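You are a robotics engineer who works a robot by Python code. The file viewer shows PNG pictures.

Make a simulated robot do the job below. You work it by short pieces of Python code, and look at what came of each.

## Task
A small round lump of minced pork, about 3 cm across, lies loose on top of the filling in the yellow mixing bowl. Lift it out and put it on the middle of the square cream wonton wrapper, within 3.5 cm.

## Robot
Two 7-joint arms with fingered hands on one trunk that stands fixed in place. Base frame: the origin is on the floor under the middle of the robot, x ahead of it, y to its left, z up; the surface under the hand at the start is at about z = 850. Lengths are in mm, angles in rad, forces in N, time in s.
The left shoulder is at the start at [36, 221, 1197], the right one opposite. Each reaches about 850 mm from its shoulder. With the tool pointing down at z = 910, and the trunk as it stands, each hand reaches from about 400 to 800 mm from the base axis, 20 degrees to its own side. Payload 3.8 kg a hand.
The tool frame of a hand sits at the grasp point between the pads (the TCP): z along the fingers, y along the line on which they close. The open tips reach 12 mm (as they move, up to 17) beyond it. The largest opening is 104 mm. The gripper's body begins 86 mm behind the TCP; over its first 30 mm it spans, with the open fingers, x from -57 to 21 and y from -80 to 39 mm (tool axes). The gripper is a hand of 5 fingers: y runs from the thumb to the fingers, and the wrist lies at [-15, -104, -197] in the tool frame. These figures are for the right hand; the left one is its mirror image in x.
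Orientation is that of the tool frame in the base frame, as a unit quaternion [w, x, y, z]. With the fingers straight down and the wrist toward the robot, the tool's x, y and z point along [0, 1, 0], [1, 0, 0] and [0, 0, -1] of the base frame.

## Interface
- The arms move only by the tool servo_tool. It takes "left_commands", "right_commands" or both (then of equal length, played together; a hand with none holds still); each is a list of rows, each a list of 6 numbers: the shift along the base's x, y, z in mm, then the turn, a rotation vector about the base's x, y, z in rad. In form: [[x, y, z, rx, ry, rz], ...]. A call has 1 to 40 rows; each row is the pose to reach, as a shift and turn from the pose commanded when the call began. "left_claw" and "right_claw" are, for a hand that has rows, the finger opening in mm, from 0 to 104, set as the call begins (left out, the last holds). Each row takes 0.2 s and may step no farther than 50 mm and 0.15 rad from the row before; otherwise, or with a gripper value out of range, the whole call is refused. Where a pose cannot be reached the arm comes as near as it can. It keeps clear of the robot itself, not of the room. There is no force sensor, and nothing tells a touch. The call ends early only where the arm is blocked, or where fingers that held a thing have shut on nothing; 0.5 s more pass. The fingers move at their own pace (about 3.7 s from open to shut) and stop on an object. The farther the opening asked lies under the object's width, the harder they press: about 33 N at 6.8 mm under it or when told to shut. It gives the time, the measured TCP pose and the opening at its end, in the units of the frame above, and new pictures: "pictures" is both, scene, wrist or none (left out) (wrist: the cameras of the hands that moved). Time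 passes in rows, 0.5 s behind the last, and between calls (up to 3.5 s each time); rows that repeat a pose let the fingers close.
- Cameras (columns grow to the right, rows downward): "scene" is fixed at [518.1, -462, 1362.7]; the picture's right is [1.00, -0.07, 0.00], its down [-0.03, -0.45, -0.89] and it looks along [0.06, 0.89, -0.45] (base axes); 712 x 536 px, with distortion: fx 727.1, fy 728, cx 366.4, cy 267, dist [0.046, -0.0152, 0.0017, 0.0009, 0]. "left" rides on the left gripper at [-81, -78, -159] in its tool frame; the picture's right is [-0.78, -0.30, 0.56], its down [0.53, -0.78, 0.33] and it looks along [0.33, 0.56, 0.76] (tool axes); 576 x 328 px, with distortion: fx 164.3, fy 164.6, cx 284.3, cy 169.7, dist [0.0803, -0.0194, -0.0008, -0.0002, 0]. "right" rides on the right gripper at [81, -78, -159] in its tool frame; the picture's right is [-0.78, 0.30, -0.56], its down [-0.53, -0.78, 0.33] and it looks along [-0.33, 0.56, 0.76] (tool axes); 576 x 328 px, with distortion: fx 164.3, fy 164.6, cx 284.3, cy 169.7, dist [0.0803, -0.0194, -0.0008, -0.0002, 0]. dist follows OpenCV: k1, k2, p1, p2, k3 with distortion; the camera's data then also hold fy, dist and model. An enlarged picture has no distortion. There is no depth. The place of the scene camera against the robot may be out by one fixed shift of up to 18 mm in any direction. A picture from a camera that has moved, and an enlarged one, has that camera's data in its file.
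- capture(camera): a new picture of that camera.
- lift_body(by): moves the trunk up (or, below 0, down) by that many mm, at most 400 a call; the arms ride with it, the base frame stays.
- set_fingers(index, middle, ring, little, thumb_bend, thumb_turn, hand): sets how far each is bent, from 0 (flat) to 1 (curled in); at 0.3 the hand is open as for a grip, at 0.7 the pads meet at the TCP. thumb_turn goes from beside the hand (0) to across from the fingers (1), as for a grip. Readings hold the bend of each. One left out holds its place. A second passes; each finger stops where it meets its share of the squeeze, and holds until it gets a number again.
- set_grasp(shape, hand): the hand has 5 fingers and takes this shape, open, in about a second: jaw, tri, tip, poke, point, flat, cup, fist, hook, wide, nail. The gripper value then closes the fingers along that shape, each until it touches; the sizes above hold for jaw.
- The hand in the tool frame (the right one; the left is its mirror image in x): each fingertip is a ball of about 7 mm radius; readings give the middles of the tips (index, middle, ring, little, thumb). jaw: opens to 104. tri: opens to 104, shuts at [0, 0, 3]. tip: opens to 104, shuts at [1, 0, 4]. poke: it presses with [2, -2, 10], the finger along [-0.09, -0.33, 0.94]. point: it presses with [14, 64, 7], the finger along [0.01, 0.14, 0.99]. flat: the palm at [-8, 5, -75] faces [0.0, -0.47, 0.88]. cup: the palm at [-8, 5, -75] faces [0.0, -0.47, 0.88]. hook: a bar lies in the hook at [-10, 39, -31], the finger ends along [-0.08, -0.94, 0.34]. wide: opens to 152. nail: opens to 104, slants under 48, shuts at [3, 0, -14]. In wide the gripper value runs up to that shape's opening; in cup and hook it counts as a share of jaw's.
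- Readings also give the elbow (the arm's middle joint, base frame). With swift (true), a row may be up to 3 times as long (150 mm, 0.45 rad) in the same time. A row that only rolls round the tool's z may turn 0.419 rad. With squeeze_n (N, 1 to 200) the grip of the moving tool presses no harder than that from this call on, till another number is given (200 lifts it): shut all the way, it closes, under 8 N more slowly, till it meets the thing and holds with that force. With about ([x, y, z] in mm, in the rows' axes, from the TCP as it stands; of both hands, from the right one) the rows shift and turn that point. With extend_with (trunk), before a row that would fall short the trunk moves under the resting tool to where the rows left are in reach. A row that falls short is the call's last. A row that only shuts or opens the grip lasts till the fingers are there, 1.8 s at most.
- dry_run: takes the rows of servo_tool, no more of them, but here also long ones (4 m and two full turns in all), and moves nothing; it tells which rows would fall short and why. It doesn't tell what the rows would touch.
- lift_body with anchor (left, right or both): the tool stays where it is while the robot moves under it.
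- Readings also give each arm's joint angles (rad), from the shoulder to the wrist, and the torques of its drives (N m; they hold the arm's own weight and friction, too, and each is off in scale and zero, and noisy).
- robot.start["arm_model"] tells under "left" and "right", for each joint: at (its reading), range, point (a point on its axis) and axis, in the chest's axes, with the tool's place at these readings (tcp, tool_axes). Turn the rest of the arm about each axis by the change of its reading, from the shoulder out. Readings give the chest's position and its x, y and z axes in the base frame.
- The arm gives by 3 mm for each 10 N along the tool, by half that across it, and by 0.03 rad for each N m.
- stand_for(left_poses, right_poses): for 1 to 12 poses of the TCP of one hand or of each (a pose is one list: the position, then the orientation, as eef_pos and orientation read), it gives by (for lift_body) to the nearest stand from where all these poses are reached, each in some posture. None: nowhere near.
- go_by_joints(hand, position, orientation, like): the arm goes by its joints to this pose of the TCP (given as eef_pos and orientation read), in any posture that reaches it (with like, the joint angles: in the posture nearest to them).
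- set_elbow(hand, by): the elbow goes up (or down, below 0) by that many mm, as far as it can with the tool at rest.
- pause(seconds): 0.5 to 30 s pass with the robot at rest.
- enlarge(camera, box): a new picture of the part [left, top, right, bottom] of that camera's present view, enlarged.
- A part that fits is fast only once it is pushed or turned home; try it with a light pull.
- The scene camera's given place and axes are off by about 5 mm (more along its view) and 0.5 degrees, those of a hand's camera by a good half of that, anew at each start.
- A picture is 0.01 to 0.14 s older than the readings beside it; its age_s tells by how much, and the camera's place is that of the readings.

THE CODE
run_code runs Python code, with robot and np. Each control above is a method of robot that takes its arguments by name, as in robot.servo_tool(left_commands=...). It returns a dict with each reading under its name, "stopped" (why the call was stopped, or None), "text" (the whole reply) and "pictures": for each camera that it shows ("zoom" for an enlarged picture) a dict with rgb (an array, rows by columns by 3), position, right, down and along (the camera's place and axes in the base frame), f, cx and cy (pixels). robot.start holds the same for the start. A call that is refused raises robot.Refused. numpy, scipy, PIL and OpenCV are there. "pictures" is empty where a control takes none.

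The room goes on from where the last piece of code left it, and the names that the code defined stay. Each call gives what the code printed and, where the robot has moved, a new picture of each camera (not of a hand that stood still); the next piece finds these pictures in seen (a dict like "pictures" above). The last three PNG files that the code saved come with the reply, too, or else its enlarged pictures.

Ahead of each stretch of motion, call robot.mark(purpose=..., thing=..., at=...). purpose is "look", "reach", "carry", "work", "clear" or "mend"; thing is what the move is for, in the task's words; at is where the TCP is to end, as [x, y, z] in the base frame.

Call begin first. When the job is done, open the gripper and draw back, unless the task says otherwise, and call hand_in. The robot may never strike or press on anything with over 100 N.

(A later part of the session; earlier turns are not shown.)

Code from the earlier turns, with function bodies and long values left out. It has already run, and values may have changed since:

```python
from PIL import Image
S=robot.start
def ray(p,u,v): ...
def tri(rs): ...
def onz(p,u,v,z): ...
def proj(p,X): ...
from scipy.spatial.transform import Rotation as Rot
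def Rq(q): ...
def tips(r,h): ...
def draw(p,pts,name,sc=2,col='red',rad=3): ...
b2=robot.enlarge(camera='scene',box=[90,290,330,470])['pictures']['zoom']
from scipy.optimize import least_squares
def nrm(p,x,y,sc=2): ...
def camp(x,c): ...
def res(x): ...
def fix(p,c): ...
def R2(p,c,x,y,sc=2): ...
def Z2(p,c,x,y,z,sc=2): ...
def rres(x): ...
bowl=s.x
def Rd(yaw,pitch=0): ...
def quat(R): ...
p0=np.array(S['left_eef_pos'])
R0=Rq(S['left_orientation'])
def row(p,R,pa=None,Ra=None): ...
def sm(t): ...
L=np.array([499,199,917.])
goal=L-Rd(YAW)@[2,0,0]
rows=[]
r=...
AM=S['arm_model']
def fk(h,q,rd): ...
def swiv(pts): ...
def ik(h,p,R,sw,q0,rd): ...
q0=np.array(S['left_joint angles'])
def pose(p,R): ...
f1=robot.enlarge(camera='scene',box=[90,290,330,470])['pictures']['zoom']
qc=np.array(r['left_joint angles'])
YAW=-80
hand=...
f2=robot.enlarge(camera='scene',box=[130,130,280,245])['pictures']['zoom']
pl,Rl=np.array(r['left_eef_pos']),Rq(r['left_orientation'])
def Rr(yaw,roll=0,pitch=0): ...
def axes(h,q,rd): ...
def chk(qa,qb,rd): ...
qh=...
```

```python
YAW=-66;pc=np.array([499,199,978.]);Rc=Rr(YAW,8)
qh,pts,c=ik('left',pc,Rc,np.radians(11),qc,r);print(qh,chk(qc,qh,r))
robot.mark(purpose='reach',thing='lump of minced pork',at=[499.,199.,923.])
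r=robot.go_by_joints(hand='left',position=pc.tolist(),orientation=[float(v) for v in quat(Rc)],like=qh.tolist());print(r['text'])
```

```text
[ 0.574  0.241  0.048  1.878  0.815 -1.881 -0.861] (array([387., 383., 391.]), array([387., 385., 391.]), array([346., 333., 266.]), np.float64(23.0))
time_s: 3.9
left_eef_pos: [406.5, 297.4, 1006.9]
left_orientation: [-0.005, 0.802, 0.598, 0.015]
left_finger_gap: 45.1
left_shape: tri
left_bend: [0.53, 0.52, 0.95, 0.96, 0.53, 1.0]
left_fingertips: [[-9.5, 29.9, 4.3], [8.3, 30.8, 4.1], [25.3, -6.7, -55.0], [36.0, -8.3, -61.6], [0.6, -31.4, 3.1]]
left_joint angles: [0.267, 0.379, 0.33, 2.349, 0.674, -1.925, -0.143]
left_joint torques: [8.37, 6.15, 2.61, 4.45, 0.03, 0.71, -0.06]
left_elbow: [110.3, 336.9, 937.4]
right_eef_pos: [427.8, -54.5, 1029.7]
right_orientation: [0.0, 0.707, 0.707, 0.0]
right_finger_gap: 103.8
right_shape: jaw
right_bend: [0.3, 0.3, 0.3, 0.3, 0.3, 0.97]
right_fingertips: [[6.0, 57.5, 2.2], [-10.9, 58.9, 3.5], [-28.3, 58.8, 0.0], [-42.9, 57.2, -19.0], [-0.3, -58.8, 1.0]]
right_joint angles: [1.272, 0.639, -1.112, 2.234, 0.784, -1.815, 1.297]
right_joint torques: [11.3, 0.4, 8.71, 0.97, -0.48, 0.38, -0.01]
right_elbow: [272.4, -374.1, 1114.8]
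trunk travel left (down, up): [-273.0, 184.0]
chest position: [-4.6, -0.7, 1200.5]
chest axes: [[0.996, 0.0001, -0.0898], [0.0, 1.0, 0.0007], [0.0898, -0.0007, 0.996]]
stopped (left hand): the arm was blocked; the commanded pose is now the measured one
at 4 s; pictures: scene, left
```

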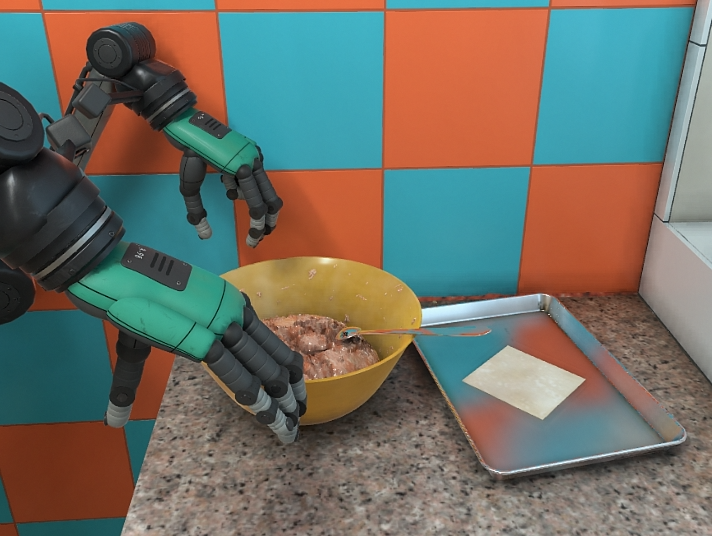

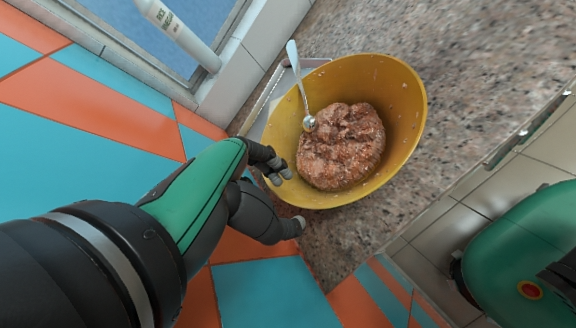

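```python
q2=np.array(r['left_joint angles']);print('swivel now',np.degrees(swiv(fk('left',q2,r)[2])))
q=qh
for sw in range(10,75,5):
    q,pts,c=ik('left',pc,Rc,np.radians(sw),q,r);d=q-qc;t=(q2-qc)@d/(d@d);print(sw,q.round(2),pts[3].round(),round(t,3),(q2-qc-t*d).round(3))
g1=robot.enlarge(camera='scene',box=[0,220,160,340])['pictures']['zoom']
e=np.array(r['left_elbow']);ax=axes('left',q2,r)[3];print(ax,axes('left',qc,r)[3],axes('left',q0,r)[3])
draw(fix(g1,'scene'),[e+ax*k for k in(0,10,20,30,40,50,60)],'z1.png',rad=5);print(proj(fix(g1,'scene'),[e,e+ax*60])*2,g1['f'])
g2=robot.enlarge(camera='scene',box=[20,10,290,250])['pictures']['zoom']
draw(fix(g2,'scene'),fk('left',q2,r)[2][4:],'z2.png',rad=5)
```

```text
swivel now 16.731472088109864
10 [ 0.58  0.23  0.05  1.87  0.8  -1.89 -0.87] [195. 288. 961.] 0.211 [ 0.008  0.079 -0.056 -0.001  0.066  0.055  0.049]
15 [ 0.58  0.3   0.01  1.87  0.87 -1.84 -0.82] [192. 307. 965.] 0.221 [ 0.004  0.064 -0.042  0.006  0.048  0.043  0.048]
20 [ 0.58  0.37 -0.04  1.87  0.94 -1.79 -0.78] [189. 326. 971.] 0.225 [ 0.002  0.047 -0.029  0.008  0.031  0.031  0.042]
25 [ 0.59  0.45 -0.09  1.87  1.   -1.74 -0.74] [187. 345. 979.] 0.224 [ 0.002  0.031 -0.019  0.007  0.017  0.019  0.032]
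30 [ 0.59  0.52 -0.14  1.87  1.06 -1.68 -0.71] [184. 362. 988.] 0.218 [ 0.002  0.016 -0.011  0.004  0.007  0.008  0.021]
35 [ 0.61  0.59 -0.19  1.87  1.12 -1.62 -0.68] [182. 379. 999.] 0.209 [ 0.003  0.002 -0.005 -0.002 -0.001 -0.001  0.008]
40 [ 0.63  0.67 -0.25  1.87  1.18 -1.56 -0.65] [ 180.  395. 1011.] 0.198 [ 0.004 -0.009 -0.001 -0.008 -0.006 -0.009 -0.005]
45 [ 0.66  0.74 -0.32  1.87  1.23 -1.5  -0.63] [ 178.  410. 1025.] 0.185 [ 0.004 -0.017  0.002 -0.016 -0.009 -0.015 -0.017]
50 [ 0.69  0.81 -0.39  1.87  1.29 -1.43 -0.61] [ 177.  423. 1040.] 0.173 [ 0.004 -0.024  0.004 -0.023 -0.009 -0.02  -0.028]
55 [ 0.74  0.87 -0.47  1.87  1.34 -1.37 -0.59] [ 175.  436. 1056.] 0.16 [ 0.004 -0.029  0.006 -0.031 -0.009 -0.023 -0.039]
60 [ 0.8   0.94 -0.56  1.87  1.4  -1.3  -0.57] [ 175.  447. 1073.] 0.148 [ 0.002 -0.031  0.008 -0.039 -0.007 -0.025 -0.048]
65 [ 0.87  1.   -0.67  1.87  1.45 -1.24 -0.56] [ 174.  456. 1090.] 0.136 [-0.001 -0.032  0.011 -0.046 -0.004 -0.025 -0.056]
70 [ 0.97  1.05 -0.8   1.87  1.5  -1.17 -0.56] [ 174.  464. 1109.] 0.125 [-0.005 -0.031  0.014 -0.053 -0.001 -0.025 -0.063]
[ 0.381 -0.879 -0.288] [ 0.479 -0.844 -0.241] [ 0.504 -0.825 -0.254]
[[-103.04   498.082]
 [ -51.615  804.736]] 3280.3
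at 4 s; pictures: z1.png, z2.png
```

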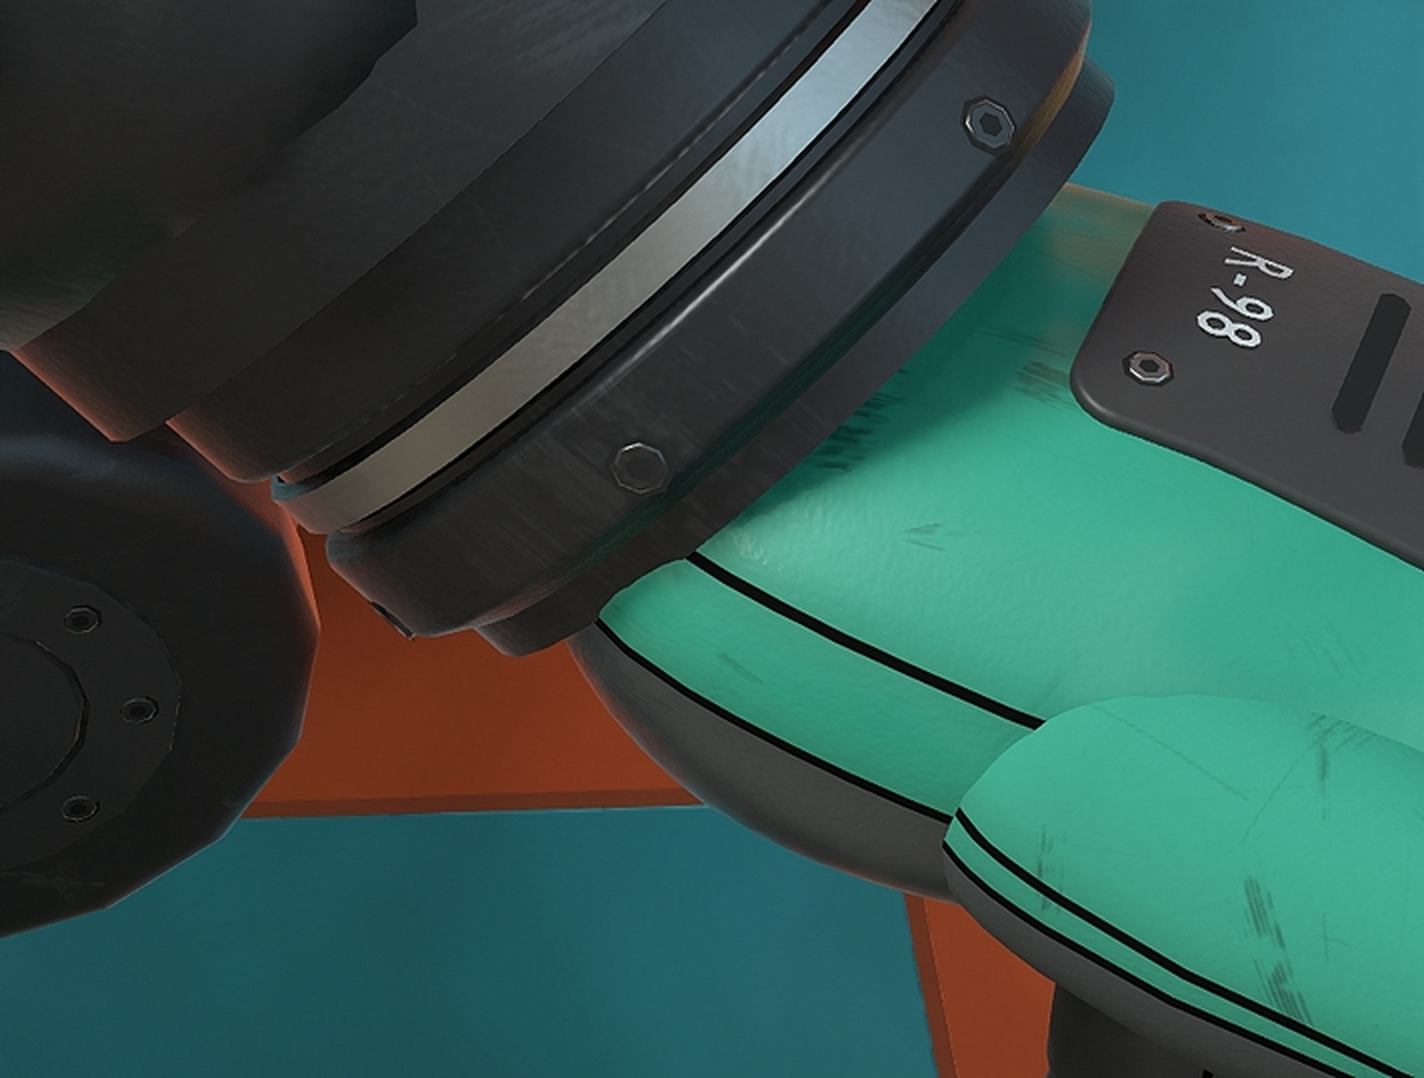

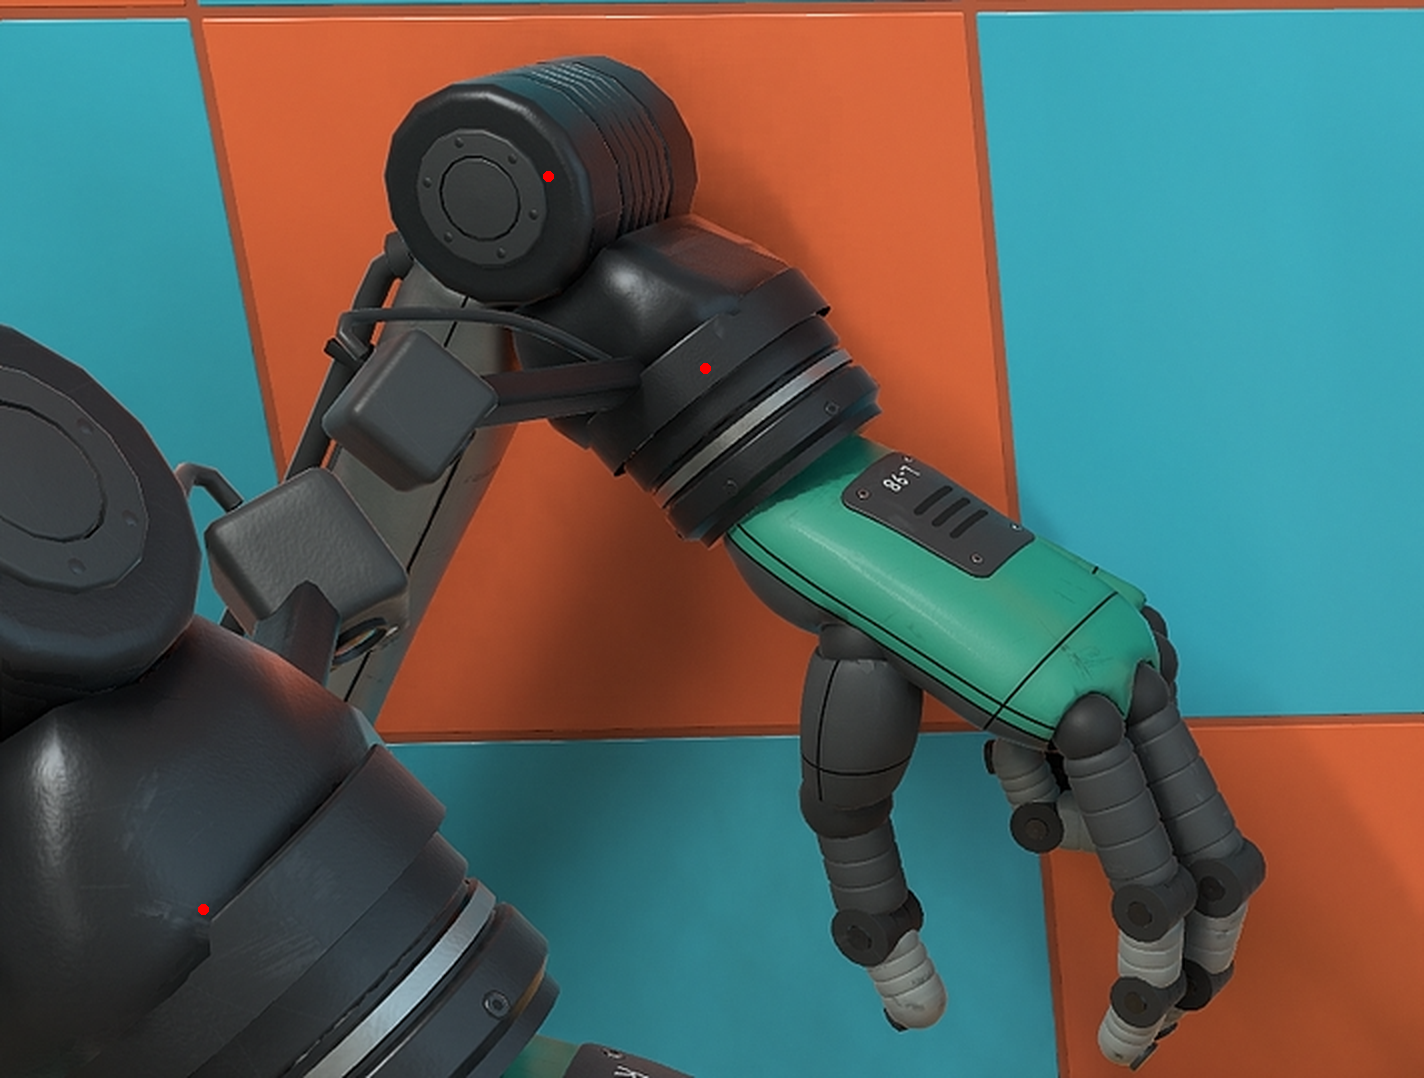

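```python
def minnorm(q,p,R,rd):
    q=q.copy()
    for _ in range(12):
        a,b,pts=fk('left',q,rd);ax=axes('left',q,rd)
        J=np.vstack([np.cross(ax,a-pts).T/300,ax.T]);e=np.r_[(p-a)/300,Rot.from_matrix(R@b.T).as_rotvec()]
        q+=np.linalg.pinv(J)@e*.6
    return q
a,b,_=fk('left',qc,S);print('first move, min-norm',minnorm(q0,a,b,S),'seen',qc)
q=q0
for i,rw in enumerate(rows[:8]):
    q=minnorm(q,p0+rw[:3],Rot.from_rotvec(rw[3:]).as_matrix()@R0,S);print(i+1,q.round(2),fk('left',q,S)[2][3].round())
def slerp(Ra,Rb,t): return Rot.from_rotvec(Rot.from_matrix(Rb@Ra.T).as_rotvec()*t).as_matrix()@Ra
def sim(q,poses,rd,every=2):
    for i,(p,R) in enumerate(poses):
        q=minnorm(q,p,R,rd);pts=fk('left',q,rd)[2]
        if i%every==every-1:print('  ',np.round(p),q.round(2),'elbow y',pts[3,1].round(),'wrist y',pts[5,1].round(),'sw',np.degrees(swiv(pts)).round())
    return q
pl,Rl=np.array(r['left_eef_pos']),Rq(r['left_orientation'])
def seg(pa,Ra,pb,Rb,n): return [(pa+(np.array(pb)-pa)*sm(i/n),slerp(Ra,Rb,sm(i/n))) for i in range(1,n+1)]
pm,Rm=np.array([475,220,995.]),Rr(-28,4,4)
print('A');q=sim(q2,seg(pl,Rl,pm,Rm,10),r)
print('B');q=sim(q,seg(pm,Rm,[499,199,950],Rr(-66,4),10),r)
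print('C');q=sim(q,seg(np.array([499,199,950.]),Rr(-66,4),[499,199,923],Rr(-66,4),4),r)
```

```text
first move, min-norm [ 0.165  0.333  0.474  2.477  0.57  -1.996  0.002] seen [ 0.173  0.319  0.475  2.477  0.557 -2.004 -0.012]
1 [ 0.16  0.34  0.49  2.48  0.58 -2.   -0.02] [ 81. 331. 929.]
2 [ 0.17  0.34  0.46  2.48  0.55 -1.99  0.02] [ 84. 330. 929.]
3 [ 0.19  0.34  0.39  2.48  0.48 -1.99  0.09] [ 90. 329. 930.]
4 [ 0.22  0.34  0.3   2.47  0.38 -2.    0.18] [ 99. 327. 931.]
5 [ 0.27  0.34  0.19  2.45  0.26 -2.02  0.3 ] [112. 324. 934.]
6 [ 0.33  0.33  0.07  2.41  0.13 -2.05  0.42] [129. 319. 937.]
7 [ 0.4   0.31 -0.05  2.35 -0.01 -2.09  0.54] [148. 310. 941.]
8 [ 0.47  0.28 -0.15  2.28 -0.13 -2.14  0.66] [167. 298. 947.]
A
   [ 414.  289. 1006.] [ 0.28  0.38  0.3   2.34  0.67 -1.91 -0.14] elbow y 336.0 wrist y 330.0 sw 17.0
   [ 431.  270. 1003.] [ 0.31  0.37  0.22  2.3   0.65 -1.87 -0.16] elbow y 332.0 wrist y 315.0 sw 17.0
   [451. 247. 999.] [ 0.36  0.36  0.14  2.25  0.63 -1.81 -0.17] elbow y 326.0 wrist y 298.0 sw 17.0
   [468. 228. 996.] [ 0.39  0.34  0.07  2.2   0.61 -1.77 -0.19] elbow y 321.0 wrist y 283.0 sw 17.0
   [475. 220. 995.] [ 0.41  0.34  0.05  2.18  0.6  -1.75 -0.2 ] elbow y 318.0 wrist y 277.0 sw 17.0
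B
   [477. 218. 990.] [ 0.42  0.34  0.04  2.15  0.65 -1.74 -0.26] elbow y 320.0 wrist y 280.0 sw 18.0
   [483. 213. 979.] [ 0.44  0.36  0.03  2.06  0.75 -1.73 -0.41] elbow y 324.0 wrist y 288.0 sw 19.0
   [491. 206. 966.] [ 0.49  0.37  0.    1.95  0.86 -1.73 -0.58] elbow y 327.0 wrist y 293.0 sw 20.0
   [497. 201. 955.] [ 0.53  0.38 -0.03  1.85  0.94 -1.75 -0.73] elbow y 328.0 wrist y 295.0 sw 21.0
   [499. 199. 950.] [ 0.56  0.38 -0.05  1.8   0.97 -1.76 -0.79] elbow y 328.0 wrist y 295.0 sw 21.0
C
   [499. 199. 936.] [ 0.53  0.38 -0.05  1.8   0.96 -1.73 -0.81] elbow y 328.0 wrist y 295.0 sw 21.0
   [499. 199. 923.] [ 0.51  0.38 -0.06  1.79  0.95 -1.7  -0.83] elbow y 327.0 wrist y 295.0 sw 22.0
at 4 s; pictures: none, as the robot has not moved
```

```python
for sw in(8,10,12,14,17):
    q,pts,c=ik('left',pl,Rl,np.radians(sw),q2,r);print(sw,q.round(2),pts[3].round(1))
robot.mark(purpose='mend',thing='lump of minced pork',at=pl.tolist())
r=robot.set_elbow(hand='left',by=-7);print(r['text'])
```

```text
8 [ 0.32  0.24  0.36  2.35  0.56 -2.   -0.26] [126.7 300.7 930.3]
10 [ 0.31  0.27  0.35  2.35  0.59 -1.99 -0.23] [123.  309.3 931.7]
12 [ 0.3   0.31  0.34  2.35  0.61 -1.97 -0.2 ] [119.3 317.9 933.6]
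14 [ 0.29  0.34  0.34  2.35  0.64 -1.95 -0.18] [115.6 326.3 935.7]
17 [ 0.27  0.38  0.33  2.35  0.68 -1.93 -0.14] [110.2 338.9 939.5]
time_s: 4.6
left_eef_pos: [407.3, 297.8, 1005.1]
left_orientation: [-0.003, 0.802, 0.598, 0.015]
left_finger_gap: 45.1
left_shape: tri
left_bend: [0.53, 0.52, 0.95, 0.96, 0.53, 1.0]
left_fingertips: [[-9.5, 29.9, 4.3], [8.3, 30.8, 4.1], [25.3, -6.7, -55.0], [36.1, -8.5, -60.6], [0.6, -31.4, 3.1]]
left_joint angles: [0.286, 0.326, 0.34, 2.351, 0.632, -1.955, -0.183]
left_joint torques: [8.41, 5.54, 1.76, 4.24, -0.04, 0.6, 0.0]
left_elbow: [116.4, 321.3, 934.2]
right_eef_pos: [428.3, -54.0, 1029.5]
right_orientation: [0.0, 0.707, 0.707, 0.0]
right_finger_gap: 103.8
right_shape: jaw
right_bend: [0.3, 0.3, 0.3, 0.3, 0.3, 0.97]
right_fingertips: [[6.0, 57.5, 2.2], [-10.9, 58.9, 3.5], [-28.3, 58.8, 0.0], [-42.9, 57.2, -19.0], [-0.3, -58.8, 1.0]]
right_joint angles: [1.274, 0.639, -1.112, 2.234, 0.785, -1.815, 1.297]
right_joint torques: [11.29, 1.57, 8.71, 0.94, -0.49, 0.43, -0.04]
right_elbow: [272.4, -374.1, 1114.8]
trunk travel left (down, up): [-273.0, 184.0]
chest position: [-3.3, 1.1, 1200.7]
chest axes: [[0.9959, 0.0, -0.0906], [0.0, 1.0, 0.0002], [0.0906, -0.0002, 0.9959]]
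at 5 s; pictures: scene
```

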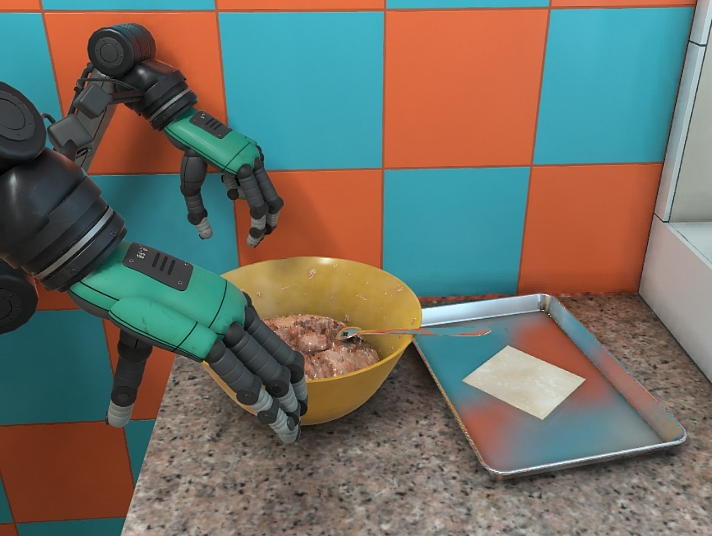

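```python
pc,Rc=(pl+np.array(r['left_eef_pos']))/2,slerp(Rl,Rq(r['left_orientation']),.5)
def go(poses,**kw):
    global pc,Rc,r
    rows=[row(p,R,pc,Rc) for p,R in poses]
    dr=robot.dry_run(left_commands=rows)
    if not dr['text'].startswith('every row is in reach'): print(dr['text']);return False
    r=robot.servo_tool(left_commands=rows,**kw)
    if r['stopped']: pc,Rc=np.array(r['left_eef_pos']),Rq(r['left_orientation'])
    else: pc,Rc=np.array(poses[-1][0],float),poses[-1][1]
    print('\n'.join(l for l in r['text'].split('\n') if not l.startswith('right')));print('swivel',np.degrees(swiv(fk('left',r['left_joint angles'],r)[2])))
    return not r['stopped']
pm,Rm=np.array([475,220,992.]),Rr(-28,4,4)
ps=seg(pc,Rc,pm,Rm,10);sim(np.array(r['left_joint angles']),ps,r)
robot.mark(purpose='reach',thing='lump of minced pork',at=[499.,199.,923.])
go(ps)
```

```text
[ 414.  290. 1005.] [ 0.29  0.32  0.31  2.34  0.62 -1.94 -0.19] elbow y 323.0 wrist y 331.0 sw 14.0
   [ 431.  270. 1001.] [ 0.32  0.31  0.23  2.31  0.6  -1.89 -0.2 ] elbow y 319.0 wrist y 316.0 sw 14.0
   [451. 247. 997.] [ 0.35  0.3   0.15  2.25  0.58 -1.84 -0.21] elbow y 313.0 wrist y 298.0 sw 14.0
   [468. 228. 993.] [ 0.39  0.29  0.09  2.21  0.57 -1.79 -0.23] elbow y 308.0 wrist y 283.0 sw 14.0
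   [475. 220. 992.] [ 0.4   0.28  0.06  2.18  0.56 -1.77 -0.24] elbow y 305.0 wrist y 277.0 sw 14.0
time_s: 6.7
left_eef_pos: [420.8, 276.4, 1001.4]
left_orientation: [-0.001, 0.815, 0.58, 0.019]
left_finger_gap: 45.3
left_shape: tri
left_bend: [0.53, 0.52, 0.95, 0.96, 0.53, 1.0]
left_fingertips: [[-9.5, 29.9, 4.3], [8.3, 30.8, 4.1], [25.3, -6.7, -55.0], [36.1, -8.5, -60.6], [0.6, -31.4, 3.1]]
left_joint angles: [0.291, 0.353, 0.264, 2.32, 0.646, -1.894, -0.161]
left_joint torques: [9.01, 5.11, 2.47, 4.52, -0.08, 0.62, -0.01]
left_elbow: [116.6, 328.8, 937.3]
left joints allow a turn about the tool's z of: [3.491, -0.698]
trunk travel left (down, up): [-273.0, 183.0]
chest position: [-4.0, -1.4, 1201.8]
chest axes: [[0.996, 0.0003, -0.0894], [-0.0001, 1.0, 0.0017], [0.0894, -0.0016, 0.996]]
stopped in row 5 (left hand): the arm was blocked; the commanded pose is now the measured one
swivel 16.021234020494518
at 7 s; pictures: scene, left
```

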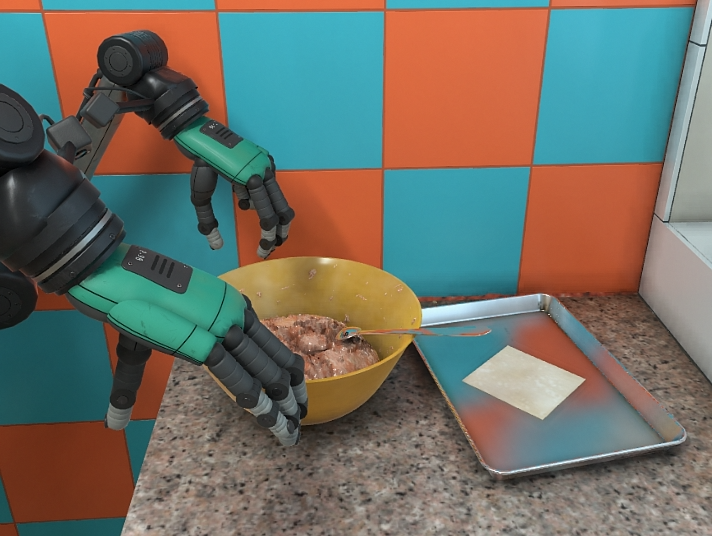

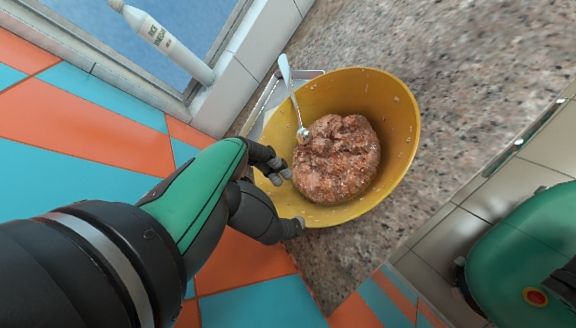

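```python
q3=np.array(r['left_joint angles'])
for sw in(0,4,8,10,12,16):
    q,pts,c=ik('left',pc,Rc,np.radians(sw),q3,r);print(sw,q.round(2),pts[3].round(1))
qt,_,_=ik('left',pc,Rc,np.radians(9),q3,r)
def ey(p,R,sw,q): 
    q,pts,c=ik('left',np.array(p,float),R,np.radians(sw),q,r);return pts[3,1].round(),q[5].round(2)
for p,yaw,roll,pit in[([450,215,990],-19,2,12),([450,215,985],-15,0,15),([470,205,980],-15,0,12),([470,205,980],-10,0,15),([450,200,985],0,0,15),([470,199,975],0,0,14),([485,199,970],0,4,13),([470,199,975],0,8,14),([450,199,975],-10,8,14)]:
    R=Rr(yaw,roll,pit);q=qt
    for a,b in seg(pc,Rc,p,R,6): q=minnorm(q,a,b,r)
    pts=fk('left',q,r)[2];s0=np.degrees(swiv(pts));d=np.linalg.norm(p-pc);dq=np.linalg.norm(q-qt)
    print(p,yaw,roll,pit,'q4',q[3].round(2),'wrist',pts[5].round(),'d',d.round(),'dq',dq.round(2))
    print('    ',[(round(float(s)),*map(float,ey(p,R,s,q))) for s in(0,s0,s0+.135*d,s0+34*dq,30)])
```

```text
0 [ 0.37  0.09  0.33  2.32  0.42 -2.01 -0.39] [141.9 257.1 927.8]
4 [ 0.35  0.16  0.31  2.32  0.48 -1.99 -0.33] [135.7 274.9 928.5]
8 [ 0.33  0.22  0.29  2.32  0.53 -1.96 -0.27] [129.5 292.6 930.5]
10 [ 0.32  0.25  0.28  2.32  0.56 -1.94 -0.24] [126.4 301.4 932. ]
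12 [ 0.31  0.29  0.27  2.32  0.59 -1.93 -0.21] [123.3 310.1 933.8]
16 [ 0.29  0.35  0.26  2.32  0.64 -1.89 -0.16] [117.3 327.4 938.3]
[450, 215, 990] -19 2 12 q4 2.38 wrist [ 317.  269. 1162.] d 69.0 dq 0.38
     [(0, 232.0, -1.71), (6, 261.0, -1.67), (16, 304.0, -1.61), (19, 321.0, -1.58), (30, 367.0, -1.49)]
[450, 215, 985] -15 0 15 q4 2.4 wrist [ 307.  269. 1148.] d 70.0 dq 0.49
     [(0, 228.0, -1.61), (4, 249.0, -1.59), (14, 293.0, -1.53), (21, 326.0, -1.48), (30, 365.0, -1.41)]
[470, 205, 980] -15 0 12 q4 2.31 wrist [ 336.  257. 1151.] d 89.0 dq 0.48
     [(0, 229.0, -1.64), (5, 253.0, -1.62), (17, 308.0, -1.55), (21, 327.0, -1.52), (30, 363.0, -1.46)]
[470, 205, 980] -10 0 15 q4 2.36 wrist [ 323.  246. 1143.] d 89.0 dq 0.61
     [(0, 225.0, -1.56), (4, 245.0, -1.54), (16, 301.0, -1.49), (25, 340.0, -1.44), (30, 361.0, -1.41)]
[450, 200, 985] 0 0 15 q4 2.45 wrist [ 298.  215. 1148.] d 83.0 dq 0.85
     [(0, 219.0, -1.57), (4, 240.0, -1.57), (16, 294.0, -1.56), (33, 371.0, -1.51), (30, 358.0, -1.52)]
[470, 199, 975] 0 0 14 q4 2.37 wrist [ 321.  214. 1141.] d 95.0 dq 0.84
     [(0, 219.0, -1.55), (4, 239.0, -1.55), (17, 299.0, -1.54), (33, 367.0, -1.49), (30, 355.0, -1.5)]
[485, 199, 970] 0 4 13 q4 2.3 wrist [ 339.  200. 1139.] d 105.0 dq 0.9
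     [(0, 216.0, -1.55), (6, 246.0, -1.56), (21, 310.0, -1.55), (37, 377.0, -1.52), (30, 349.0, -1.54)]
[470, 199, 975] 0 8 14 q4 2.36 wrist [ 321.  186. 1141.] d 95.0 dq 0.98
     [(0, 214.0, -1.56), (8, 253.0, -1.58), (21, 311.0, -1.59), (42, 392.0, -1.57), (30, 348.0, -1.59)]
[450, 199, 975] -10 8 14 q4 2.44 wrist [ 301.  213. 1141.] d 87.0 dq 0.79
     [(0, 219.0, -1.55), (8, 257.0, -1.55), (20, 312.0, -1.53), (35, 377.0, -1.48), (30, 357.0, -1.5)]
at 7 s; pictures: none, as the robot has not moved
```

```python
robot.mark(purpose='mend',thing='lump of minced pork',at=[455.,212.,985.])
r=robot.set_elbow(hand='left',by=-9);print(r['stopped'],r['left_elbow'],r['left_joint angles'],r['left_eef_pos'],r['chest axes'][1],r['right_eef_pos'])
if not r['stopped'] and r['left_elbow'][1]<303:
    ps=seg(pc,Rc,[455,212,985],Rr(-19,2,12),7);sim(np.array(r['left_joint angles']),ps,r,7)
    go(ps)
```

```text
None [130.8, 302.1, 931.1] [0.321, 0.248, 0.29, 2.318, 0.559, -1.948, -0.248] [420.8, 279.6, 1001.6] [0.0, 1.0, -0.0003] [427.9, -53.5, 1029.4]
   [455. 212. 985.] [ 0.2   0.13  0.12  2.36  0.4  -1.64 -0.22] elbow y 264.0 wrist y 266.0 sw 7.0
time_s: 9.4
left_eef_pos: [455.0, 213.5, 984.5]
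left_orientation: [0.076, 0.809, 0.578, 0.072]
left_finger_gap: 45.3
left_shape: tri
left_bend: [0.53, 0.52, 0.95, 0.96, 0.53, 1.0]
left_fingertips: [[-9.5, 29.9, 4.3], [8.3, 30.8, 4.1], [25.3, -6.7, -55.0], [36.1, -8.5, -60.6], [0.6, -31.4, 3.1]]
left_joint angles: [0.194, 0.262, 0.099, 2.354, 0.485, -1.6, -0.115]
left_joint torques: [7.87, 3.35, 1.94, 5.18, 0.08, 0.84, -0.01]
left_elbow: [91.8, 296.9, 923.5]
left joints allow a turn about the tool's z of: [3.665, -1.571]
trunk travel left (down, up): [-273.0, 183.0]
chest position: [-4.3, 0.2, 1203.3]
chest axes: [[0.996, 0.0, -0.0889], [0.0, 1.0, -0.0002], [0.0889, 0.0002, 0.996]]
swivel 14.360963463397534
at 9 s; pictures: scene, right, left
```

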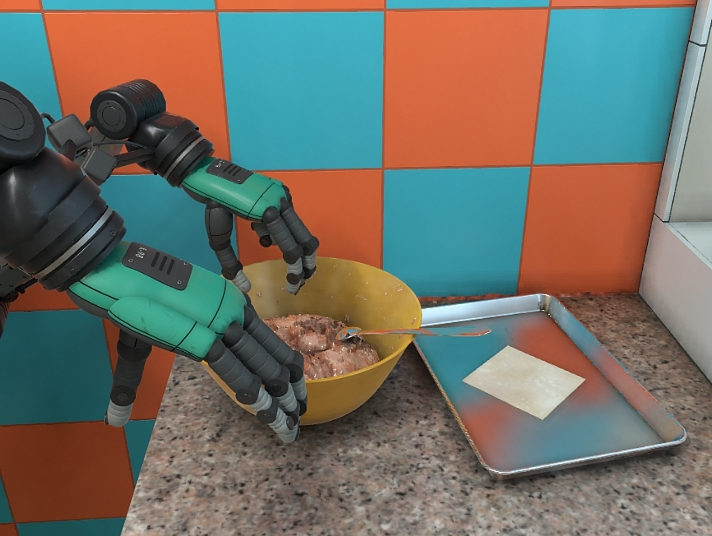

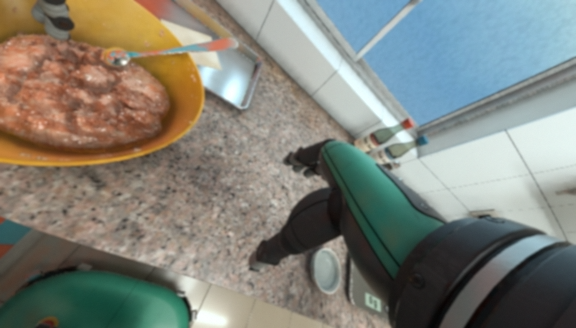

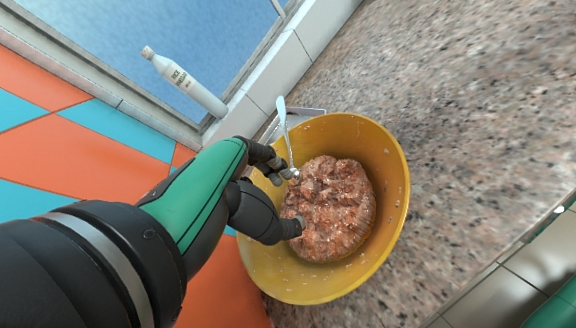

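```python
pc=pc+np.array([0,2.,0])
h1=robot.enlarge(camera='left',box=[275,155,355,215])['pictures']['zoom'];rh1=r
draw(fix(h1,'left'),[L],'z1.png')
robot.mark(purpose='reach',thing='lump of minced pork',at=[499.,199.,923.])
r=robot.lift_body(by=45,anchor='left');print(r['text']);print('swivel',np.degrees(swiv(fk('left',r['left_joint angles'],r)[2])))
q=minnorm(np.array(rh1['left_joint angles']),pc,Rc,r);print(q,np.degrees(swiv(fk('left',q,r)[2])))
```

```text
time_s: 10.8
left_eef_pos: [454.6, 214.7, 984.0]
left_orientation: [0.077, 0.809, 0.578, 0.071]
left_finger_gap: 45.3
left_shape: tri
left_bend: [0.53, 0.52, 0.95, 0.96, 0.53, 1.0]
left_fingertips: [[-9.5, 29.9, 4.3], [8.3, 30.8, 4.1], [25.3, -6.7, -55.0], [36.1, -8.5, -60.6], [0.6, -31.4, 3.1]]
left_joint angles: [0.065, 0.239, 0.084, 2.278, 0.452, -1.443, -0.173]
left_joint torques: [8.08, 3.32, 2.1, 6.49, 0.14, 0.69, 0.02]
left_elbow: [59.1, 290.1, 963.6]
right_eef_pos: [426.9, -52.3, 1073.7]
right_orientation: [0.0, 0.707, 0.707, 0.0]
right_finger_gap: 103.8
right_shape: jaw
right_bend: [0.3, 0.3, 0.3, 0.3, 0.3, 0.97]
right_fingertips: [[6.0, 57.5, 2.2], [-10.9, 58.9, 3.5], [-28.3, 58.8, 0.0], [-42.9, 57.2, -19.0], [-0.3, -58.8, 1.0]]
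right_joint angles: [0.948, 0.473, -0.848, 2.199, 0.541, -1.951, 1.056]
right_joint torques: [11.05, 0.39, 7.04, 2.61, -0.34, 0.58, 0.01]
right_elbow: [250.2, -335.9, 1093.0]
trunk travel left (down, up): [-318.0, 138.0]
chest position: [-14.3, -0.7, 1247.6]
chest axes: [[0.9986, 0.0, -0.0521], [0.0, 1.0, 0.0], [0.0521, 0.0, 0.9986]]
swivel 14.15010843821997
[ 0.059  0.242  0.083  2.283  0.448 -1.437 -0.173] 14.374620513935639
at 11 s; pictures: scene, right, z1.png
```

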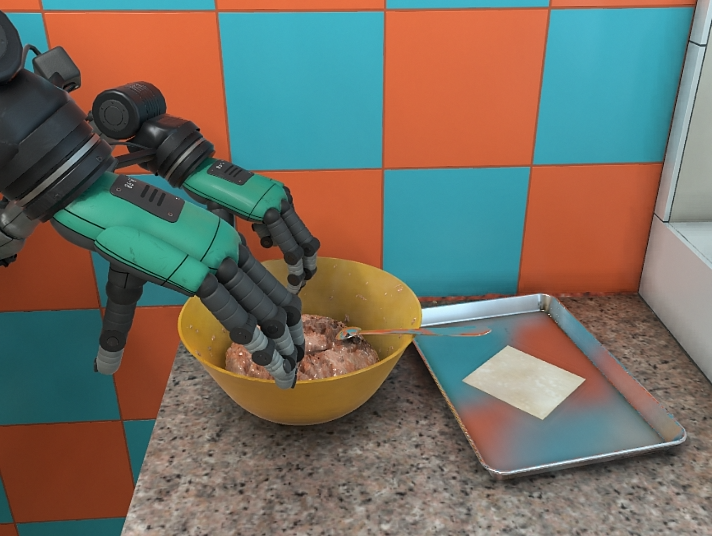

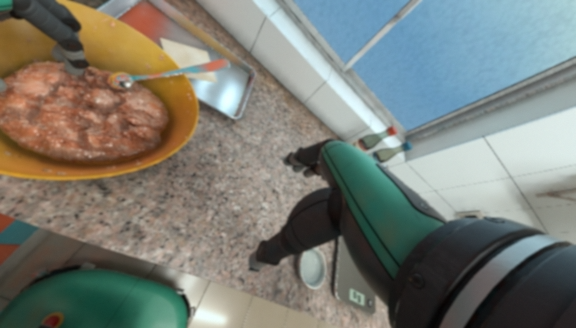

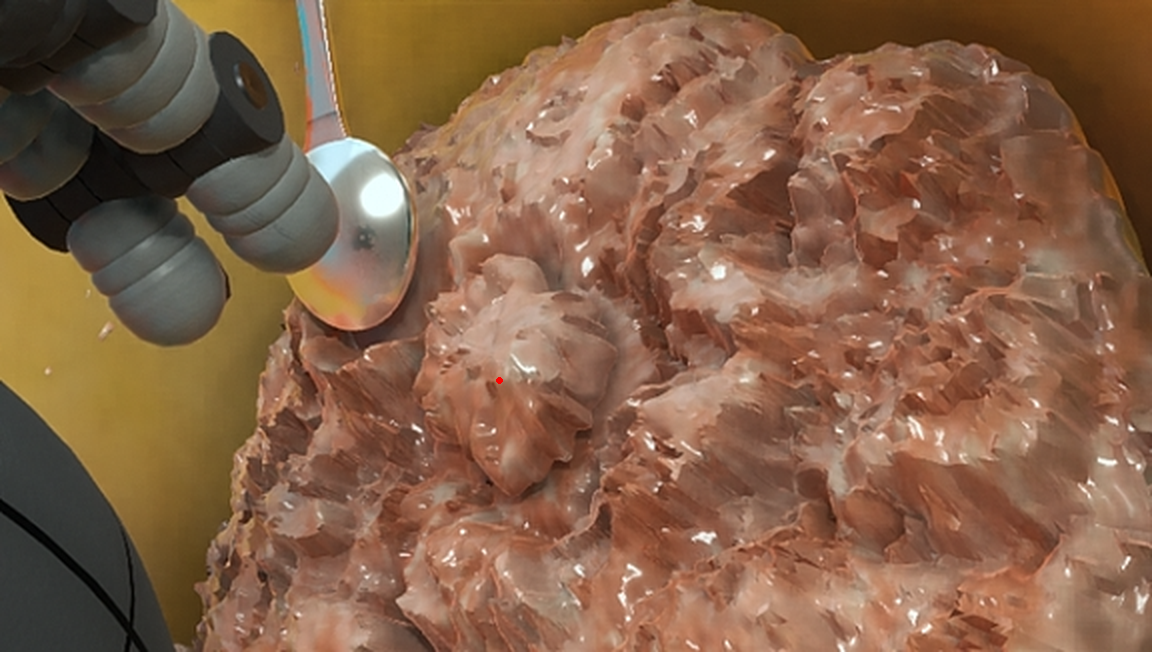

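```python
def trunk(dz):
    rd=dict(r);th=0.0521-dz*0.00082
    rd['chest position']=np.array([-14.3,0,1247.6])+[-.22*dz,0,dz];rd['chest axes']=[[np.cos(th),0,-np.sin(th)],[0,1,0],[np.sin(th),0,np.cos(th)]];return rd
qn=np.array(r['left_joint angles'])
for dz in(0,30,60,90):
    rd=trunk(dz);print('dz',dz);q=minnorm(qn,pc,Rc,rd)
    q=sim(q,seg(pc,Rc,[499,199,948],Rr(-66,4),10),rd,5)
    print('     ',[(s,float(ik('left',np.array([499,199,948]),Rr(-66,4),np.radians(s),q,rd)[0][5].round(2)),float(ik('left',np.array([499,199,948]),Rr(-66,4),np.radians(s),q,rd)[1][3,1].round())) for s in(0,10,20,30)])
    q=sim(q,seg(np.array([499,199,948.]),Rr(-66,4),[499,199,923],Rr(-66,4),4),rd,4)
```

```text
dz 0
   [477. 206. 966.] [ 0.24  0.36  0.03  2.03  0.76 -1.5  -0.51] elbow y 324.0 wrist y 292.0 sw 20.0
   [499. 199. 948.] [ 0.46  0.41 -0.1   1.72  0.96 -1.62 -0.86] elbow y 334.0 wrist y 295.0 sw 24.0
      [(0, -1.84, 246.0), (10, -1.76, 283.0), (20, -1.66, 319.0), (30, -1.56, 353.0)]
   [499. 199. 923.] [ 0.43  0.4  -0.11  1.69  0.95 -1.57 -0.9 ] elbow y 332.0 wrist y 295.0 sw 25.0
dz 30
   [477. 206. 966.] [ 0.18  0.36  0.01  1.97  0.76 -1.42 -0.55] elbow y 324.0 wrist y 292.0 sw 21.0
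   [499. 199. 948.] [ 0.42  0.41 -0.13  1.66  0.96 -1.54 -0.91] elbow y 333.0 wrist y 295.0 sw 25.0
      [(0, -1.76, 244.0), (10, -1.69, 280.0), (20, -1.6, 315.0), (30, -1.5, 348.0)]
   [499. 199. 923.] [ 0.39  0.4  -0.14  1.62  0.95 -1.49 -0.95] elbow y 331.0 wrist y 295.0 sw 26.0
dz 60
   [477. 206. 966.] [ 0.13  0.36 -0.01  1.9   0.75 -1.33 -0.59] elbow y 323.0 wrist y 292.0 sw 22.0
   [499. 199. 948.] [ 0.38  0.4  -0.16  1.58  0.95 -1.47 -0.96] elbow y 331.0 wrist y 295.0 sw 26.0
      [(0, -1.68, 243.0), (10, -1.61, 278.0), (20, -1.53, 311.0), (30, -1.43, 343.0)]
   [499. 199. 923.] [ 0.36  0.39 -0.17  1.53  0.95 -1.42 -1.01] elbow y 328.0 wrist y 295.0 sw 26.0
dz 90
   [477. 206. 966.] [ 0.1   0.36 -0.04  1.82  0.76 -1.24 -0.64] elbow y 322.0 wrist y 292.0 sw 23.0
   [499. 199. 948.] [ 0.36  0.4  -0.19  1.49  0.96 -1.39 -1.02] elbow y 328.0 wrist y 295.0 sw 27.0
      [(0, -1.61, 243.0), (10, -1.54, 275.0), (20, -1.46, 307.0), (30, -1.37, 337.0)]
   [499. 199. 923.] [ 0.35  0.38 -0.19  1.43  0.95 -1.34 -1.07] elbow y 324.0 wrist y 295.0 sw 27.0
at 11 s; pictures: none, as the robot has not moved
```

```python
robot.mark(purpose='reach',thing='lump of minced pork',at=[499.,198.,923.])
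r=robot.lift_body(by=60,anchor='left');print(r['stopped'],r['left_elbow'],r['left_eef_pos'])
qn=np.array(r['left_joint angles']);_,pts,_=ik('left',pc,Rc,0,qn,r);dzE=pts[3,2]-fk('left',qn,r)[2][3,2];print(dzE)
if not r['stopped']:
    r=robot.set_elbow(hand='left',by=-10);print(r['stopped'],r['left_elbow'],r['left_joint angles'],r['left_eef_pos'])
    if not r['stopped'] and r['left_elbow'][1]<250:
        ps=seg(pc,Rc,[485,204,965],Rr(-43,3,6),5);sim(np.array(r['left_joint angles']),ps,r,5)
        go(ps)
```

```text
None [24.6, 284.5, 1023.5] [454.1, 215.1, 983.9]
-6.855857794860071
None [26.7, 254.6, 1014.9] [-0.047, 0.099, 0.112, 2.157, 0.393, -1.288, -0.346] [454.5, 213.9, 984.8]
at 13 s; pictures: scene, right
```

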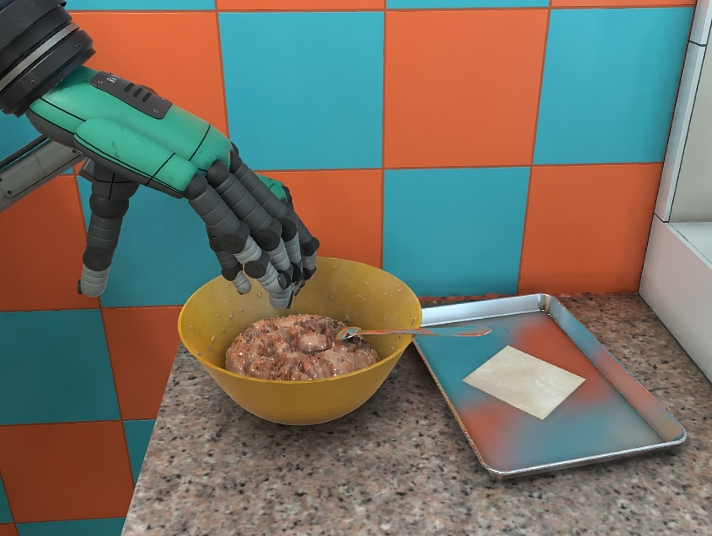

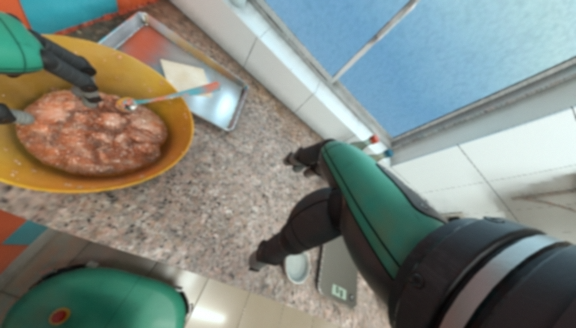

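```python
ps=seg(pc,Rc,[490,202,965],Rr(-38,4,7),5);qs=sim(np.array(r['left_joint angles']),ps,r,5)
sim(qs,seg(*ps[-1],[499,198,942],Rr(-66,4),6),r,3)
go(ps)
```

```text
[490. 202. 965.] [ 0.16  0.22  0.04  1.89  0.62 -1.36 -0.6 ] elbow y 285.0 wrist y 282.0 sw 13.0
   [494. 200. 954.] [ 0.26  0.28 -0.01  1.74  0.77 -1.43 -0.81] elbow y 301.0 wrist y 292.0 sw 17.0
   [499. 198. 942.] [ 0.38  0.32 -0.08  1.58  0.87 -1.52 -1.02] elbow y 310.0 wrist y 294.0 sw 20.0
time_s: 14.6
left_eef_pos: [489.5, 202.5, 964.0]
left_orientation: [0.041, 0.895, 0.441, 0.054]
left_finger_gap: 45.3
left_shape: tri
left_bend: [0.53, 0.52, 0.95, 0.96, 0.53, 1.0]
left_fingertips: [[-9.5, 29.9, 4.3], [8.3, 30.8, 4.1], [25.3, -6.7, -55.0], [36.1, -8.5, -60.6], [0.6, -31.4, 3.1]]
left_joint angles: [0.154, 0.274, 0.009, 1.887, 0.654, -1.326, -0.555]
left_joint torques: [10.33, 2.62, 2.56, 6.7, 0.24, 0.68, 0.0]
left_elbow: [82.6, 302.9, 1034.6]
left joints allow a turn about the tool's z of: [2.967, -0.873]
trunk travel left (down, up): [-378.0, 78.0]
chest position: [-24.3, -0.6, 1308.8]
chest axes: [[0.9998, 0.0, -0.0174], [0.0, 1.0, 0.0], [0.0174, 0.0, 0.9998]]
swivel 16.79778068107326
at 15 s; pictures: scene, left
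```

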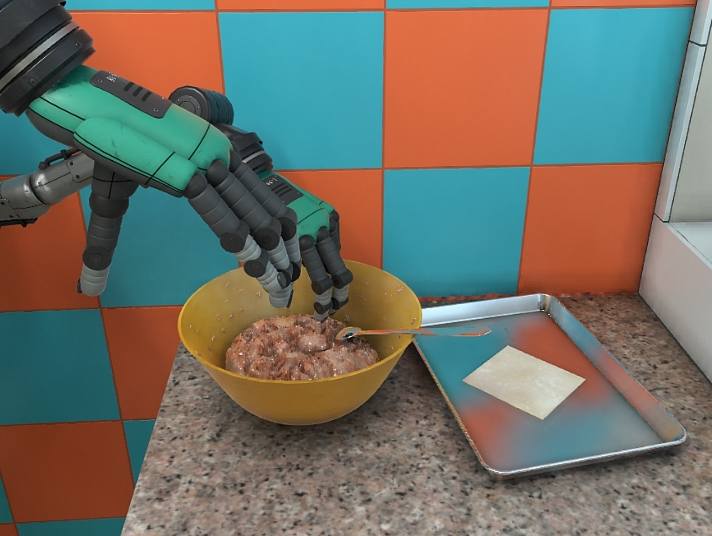

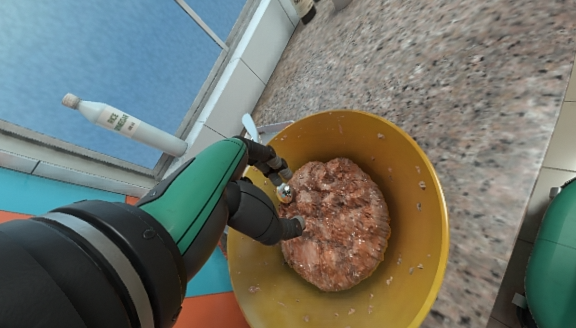

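```python
h2=robot.enlarge(camera='left',box=[255,170,355,240])['pictures']['zoom'];rh2=r
draw(fix(h2,'left'),np.vstack([[L],tips(r,'left')]),'z1.png')
h3=robot.enlarge(camera='scene',box=[260,280,380,370])['pictures']['zoom']
draw(fix(h3,'scene'),np.vstack([[L],tips(r,'left')]),'z2.png')
h4=robot.enlarge(camera='right',box=[65,85,150,145])['pictures']['zoom']
draw(fix(h4,'right'),np.vstack([[L],tips(r,'left')]),'z3.png')
print(h2['f'],h3['f'],h4['f'],h2['position'],tips(r,'left'))
```

```text
777.4 4317.0 934.6 [ 357.2  190.9 1110.1] [[ 507.789  176.678  962.783]
 [ 519.242  190.265  964.167]
 [ 492.25   228.07  1019.214]
 [ 496.63   237.88  1025.198]
 [ 465.63   221.979  957.165]]
at 15 s; pictures: z1.png, z2.png, z3.png
```

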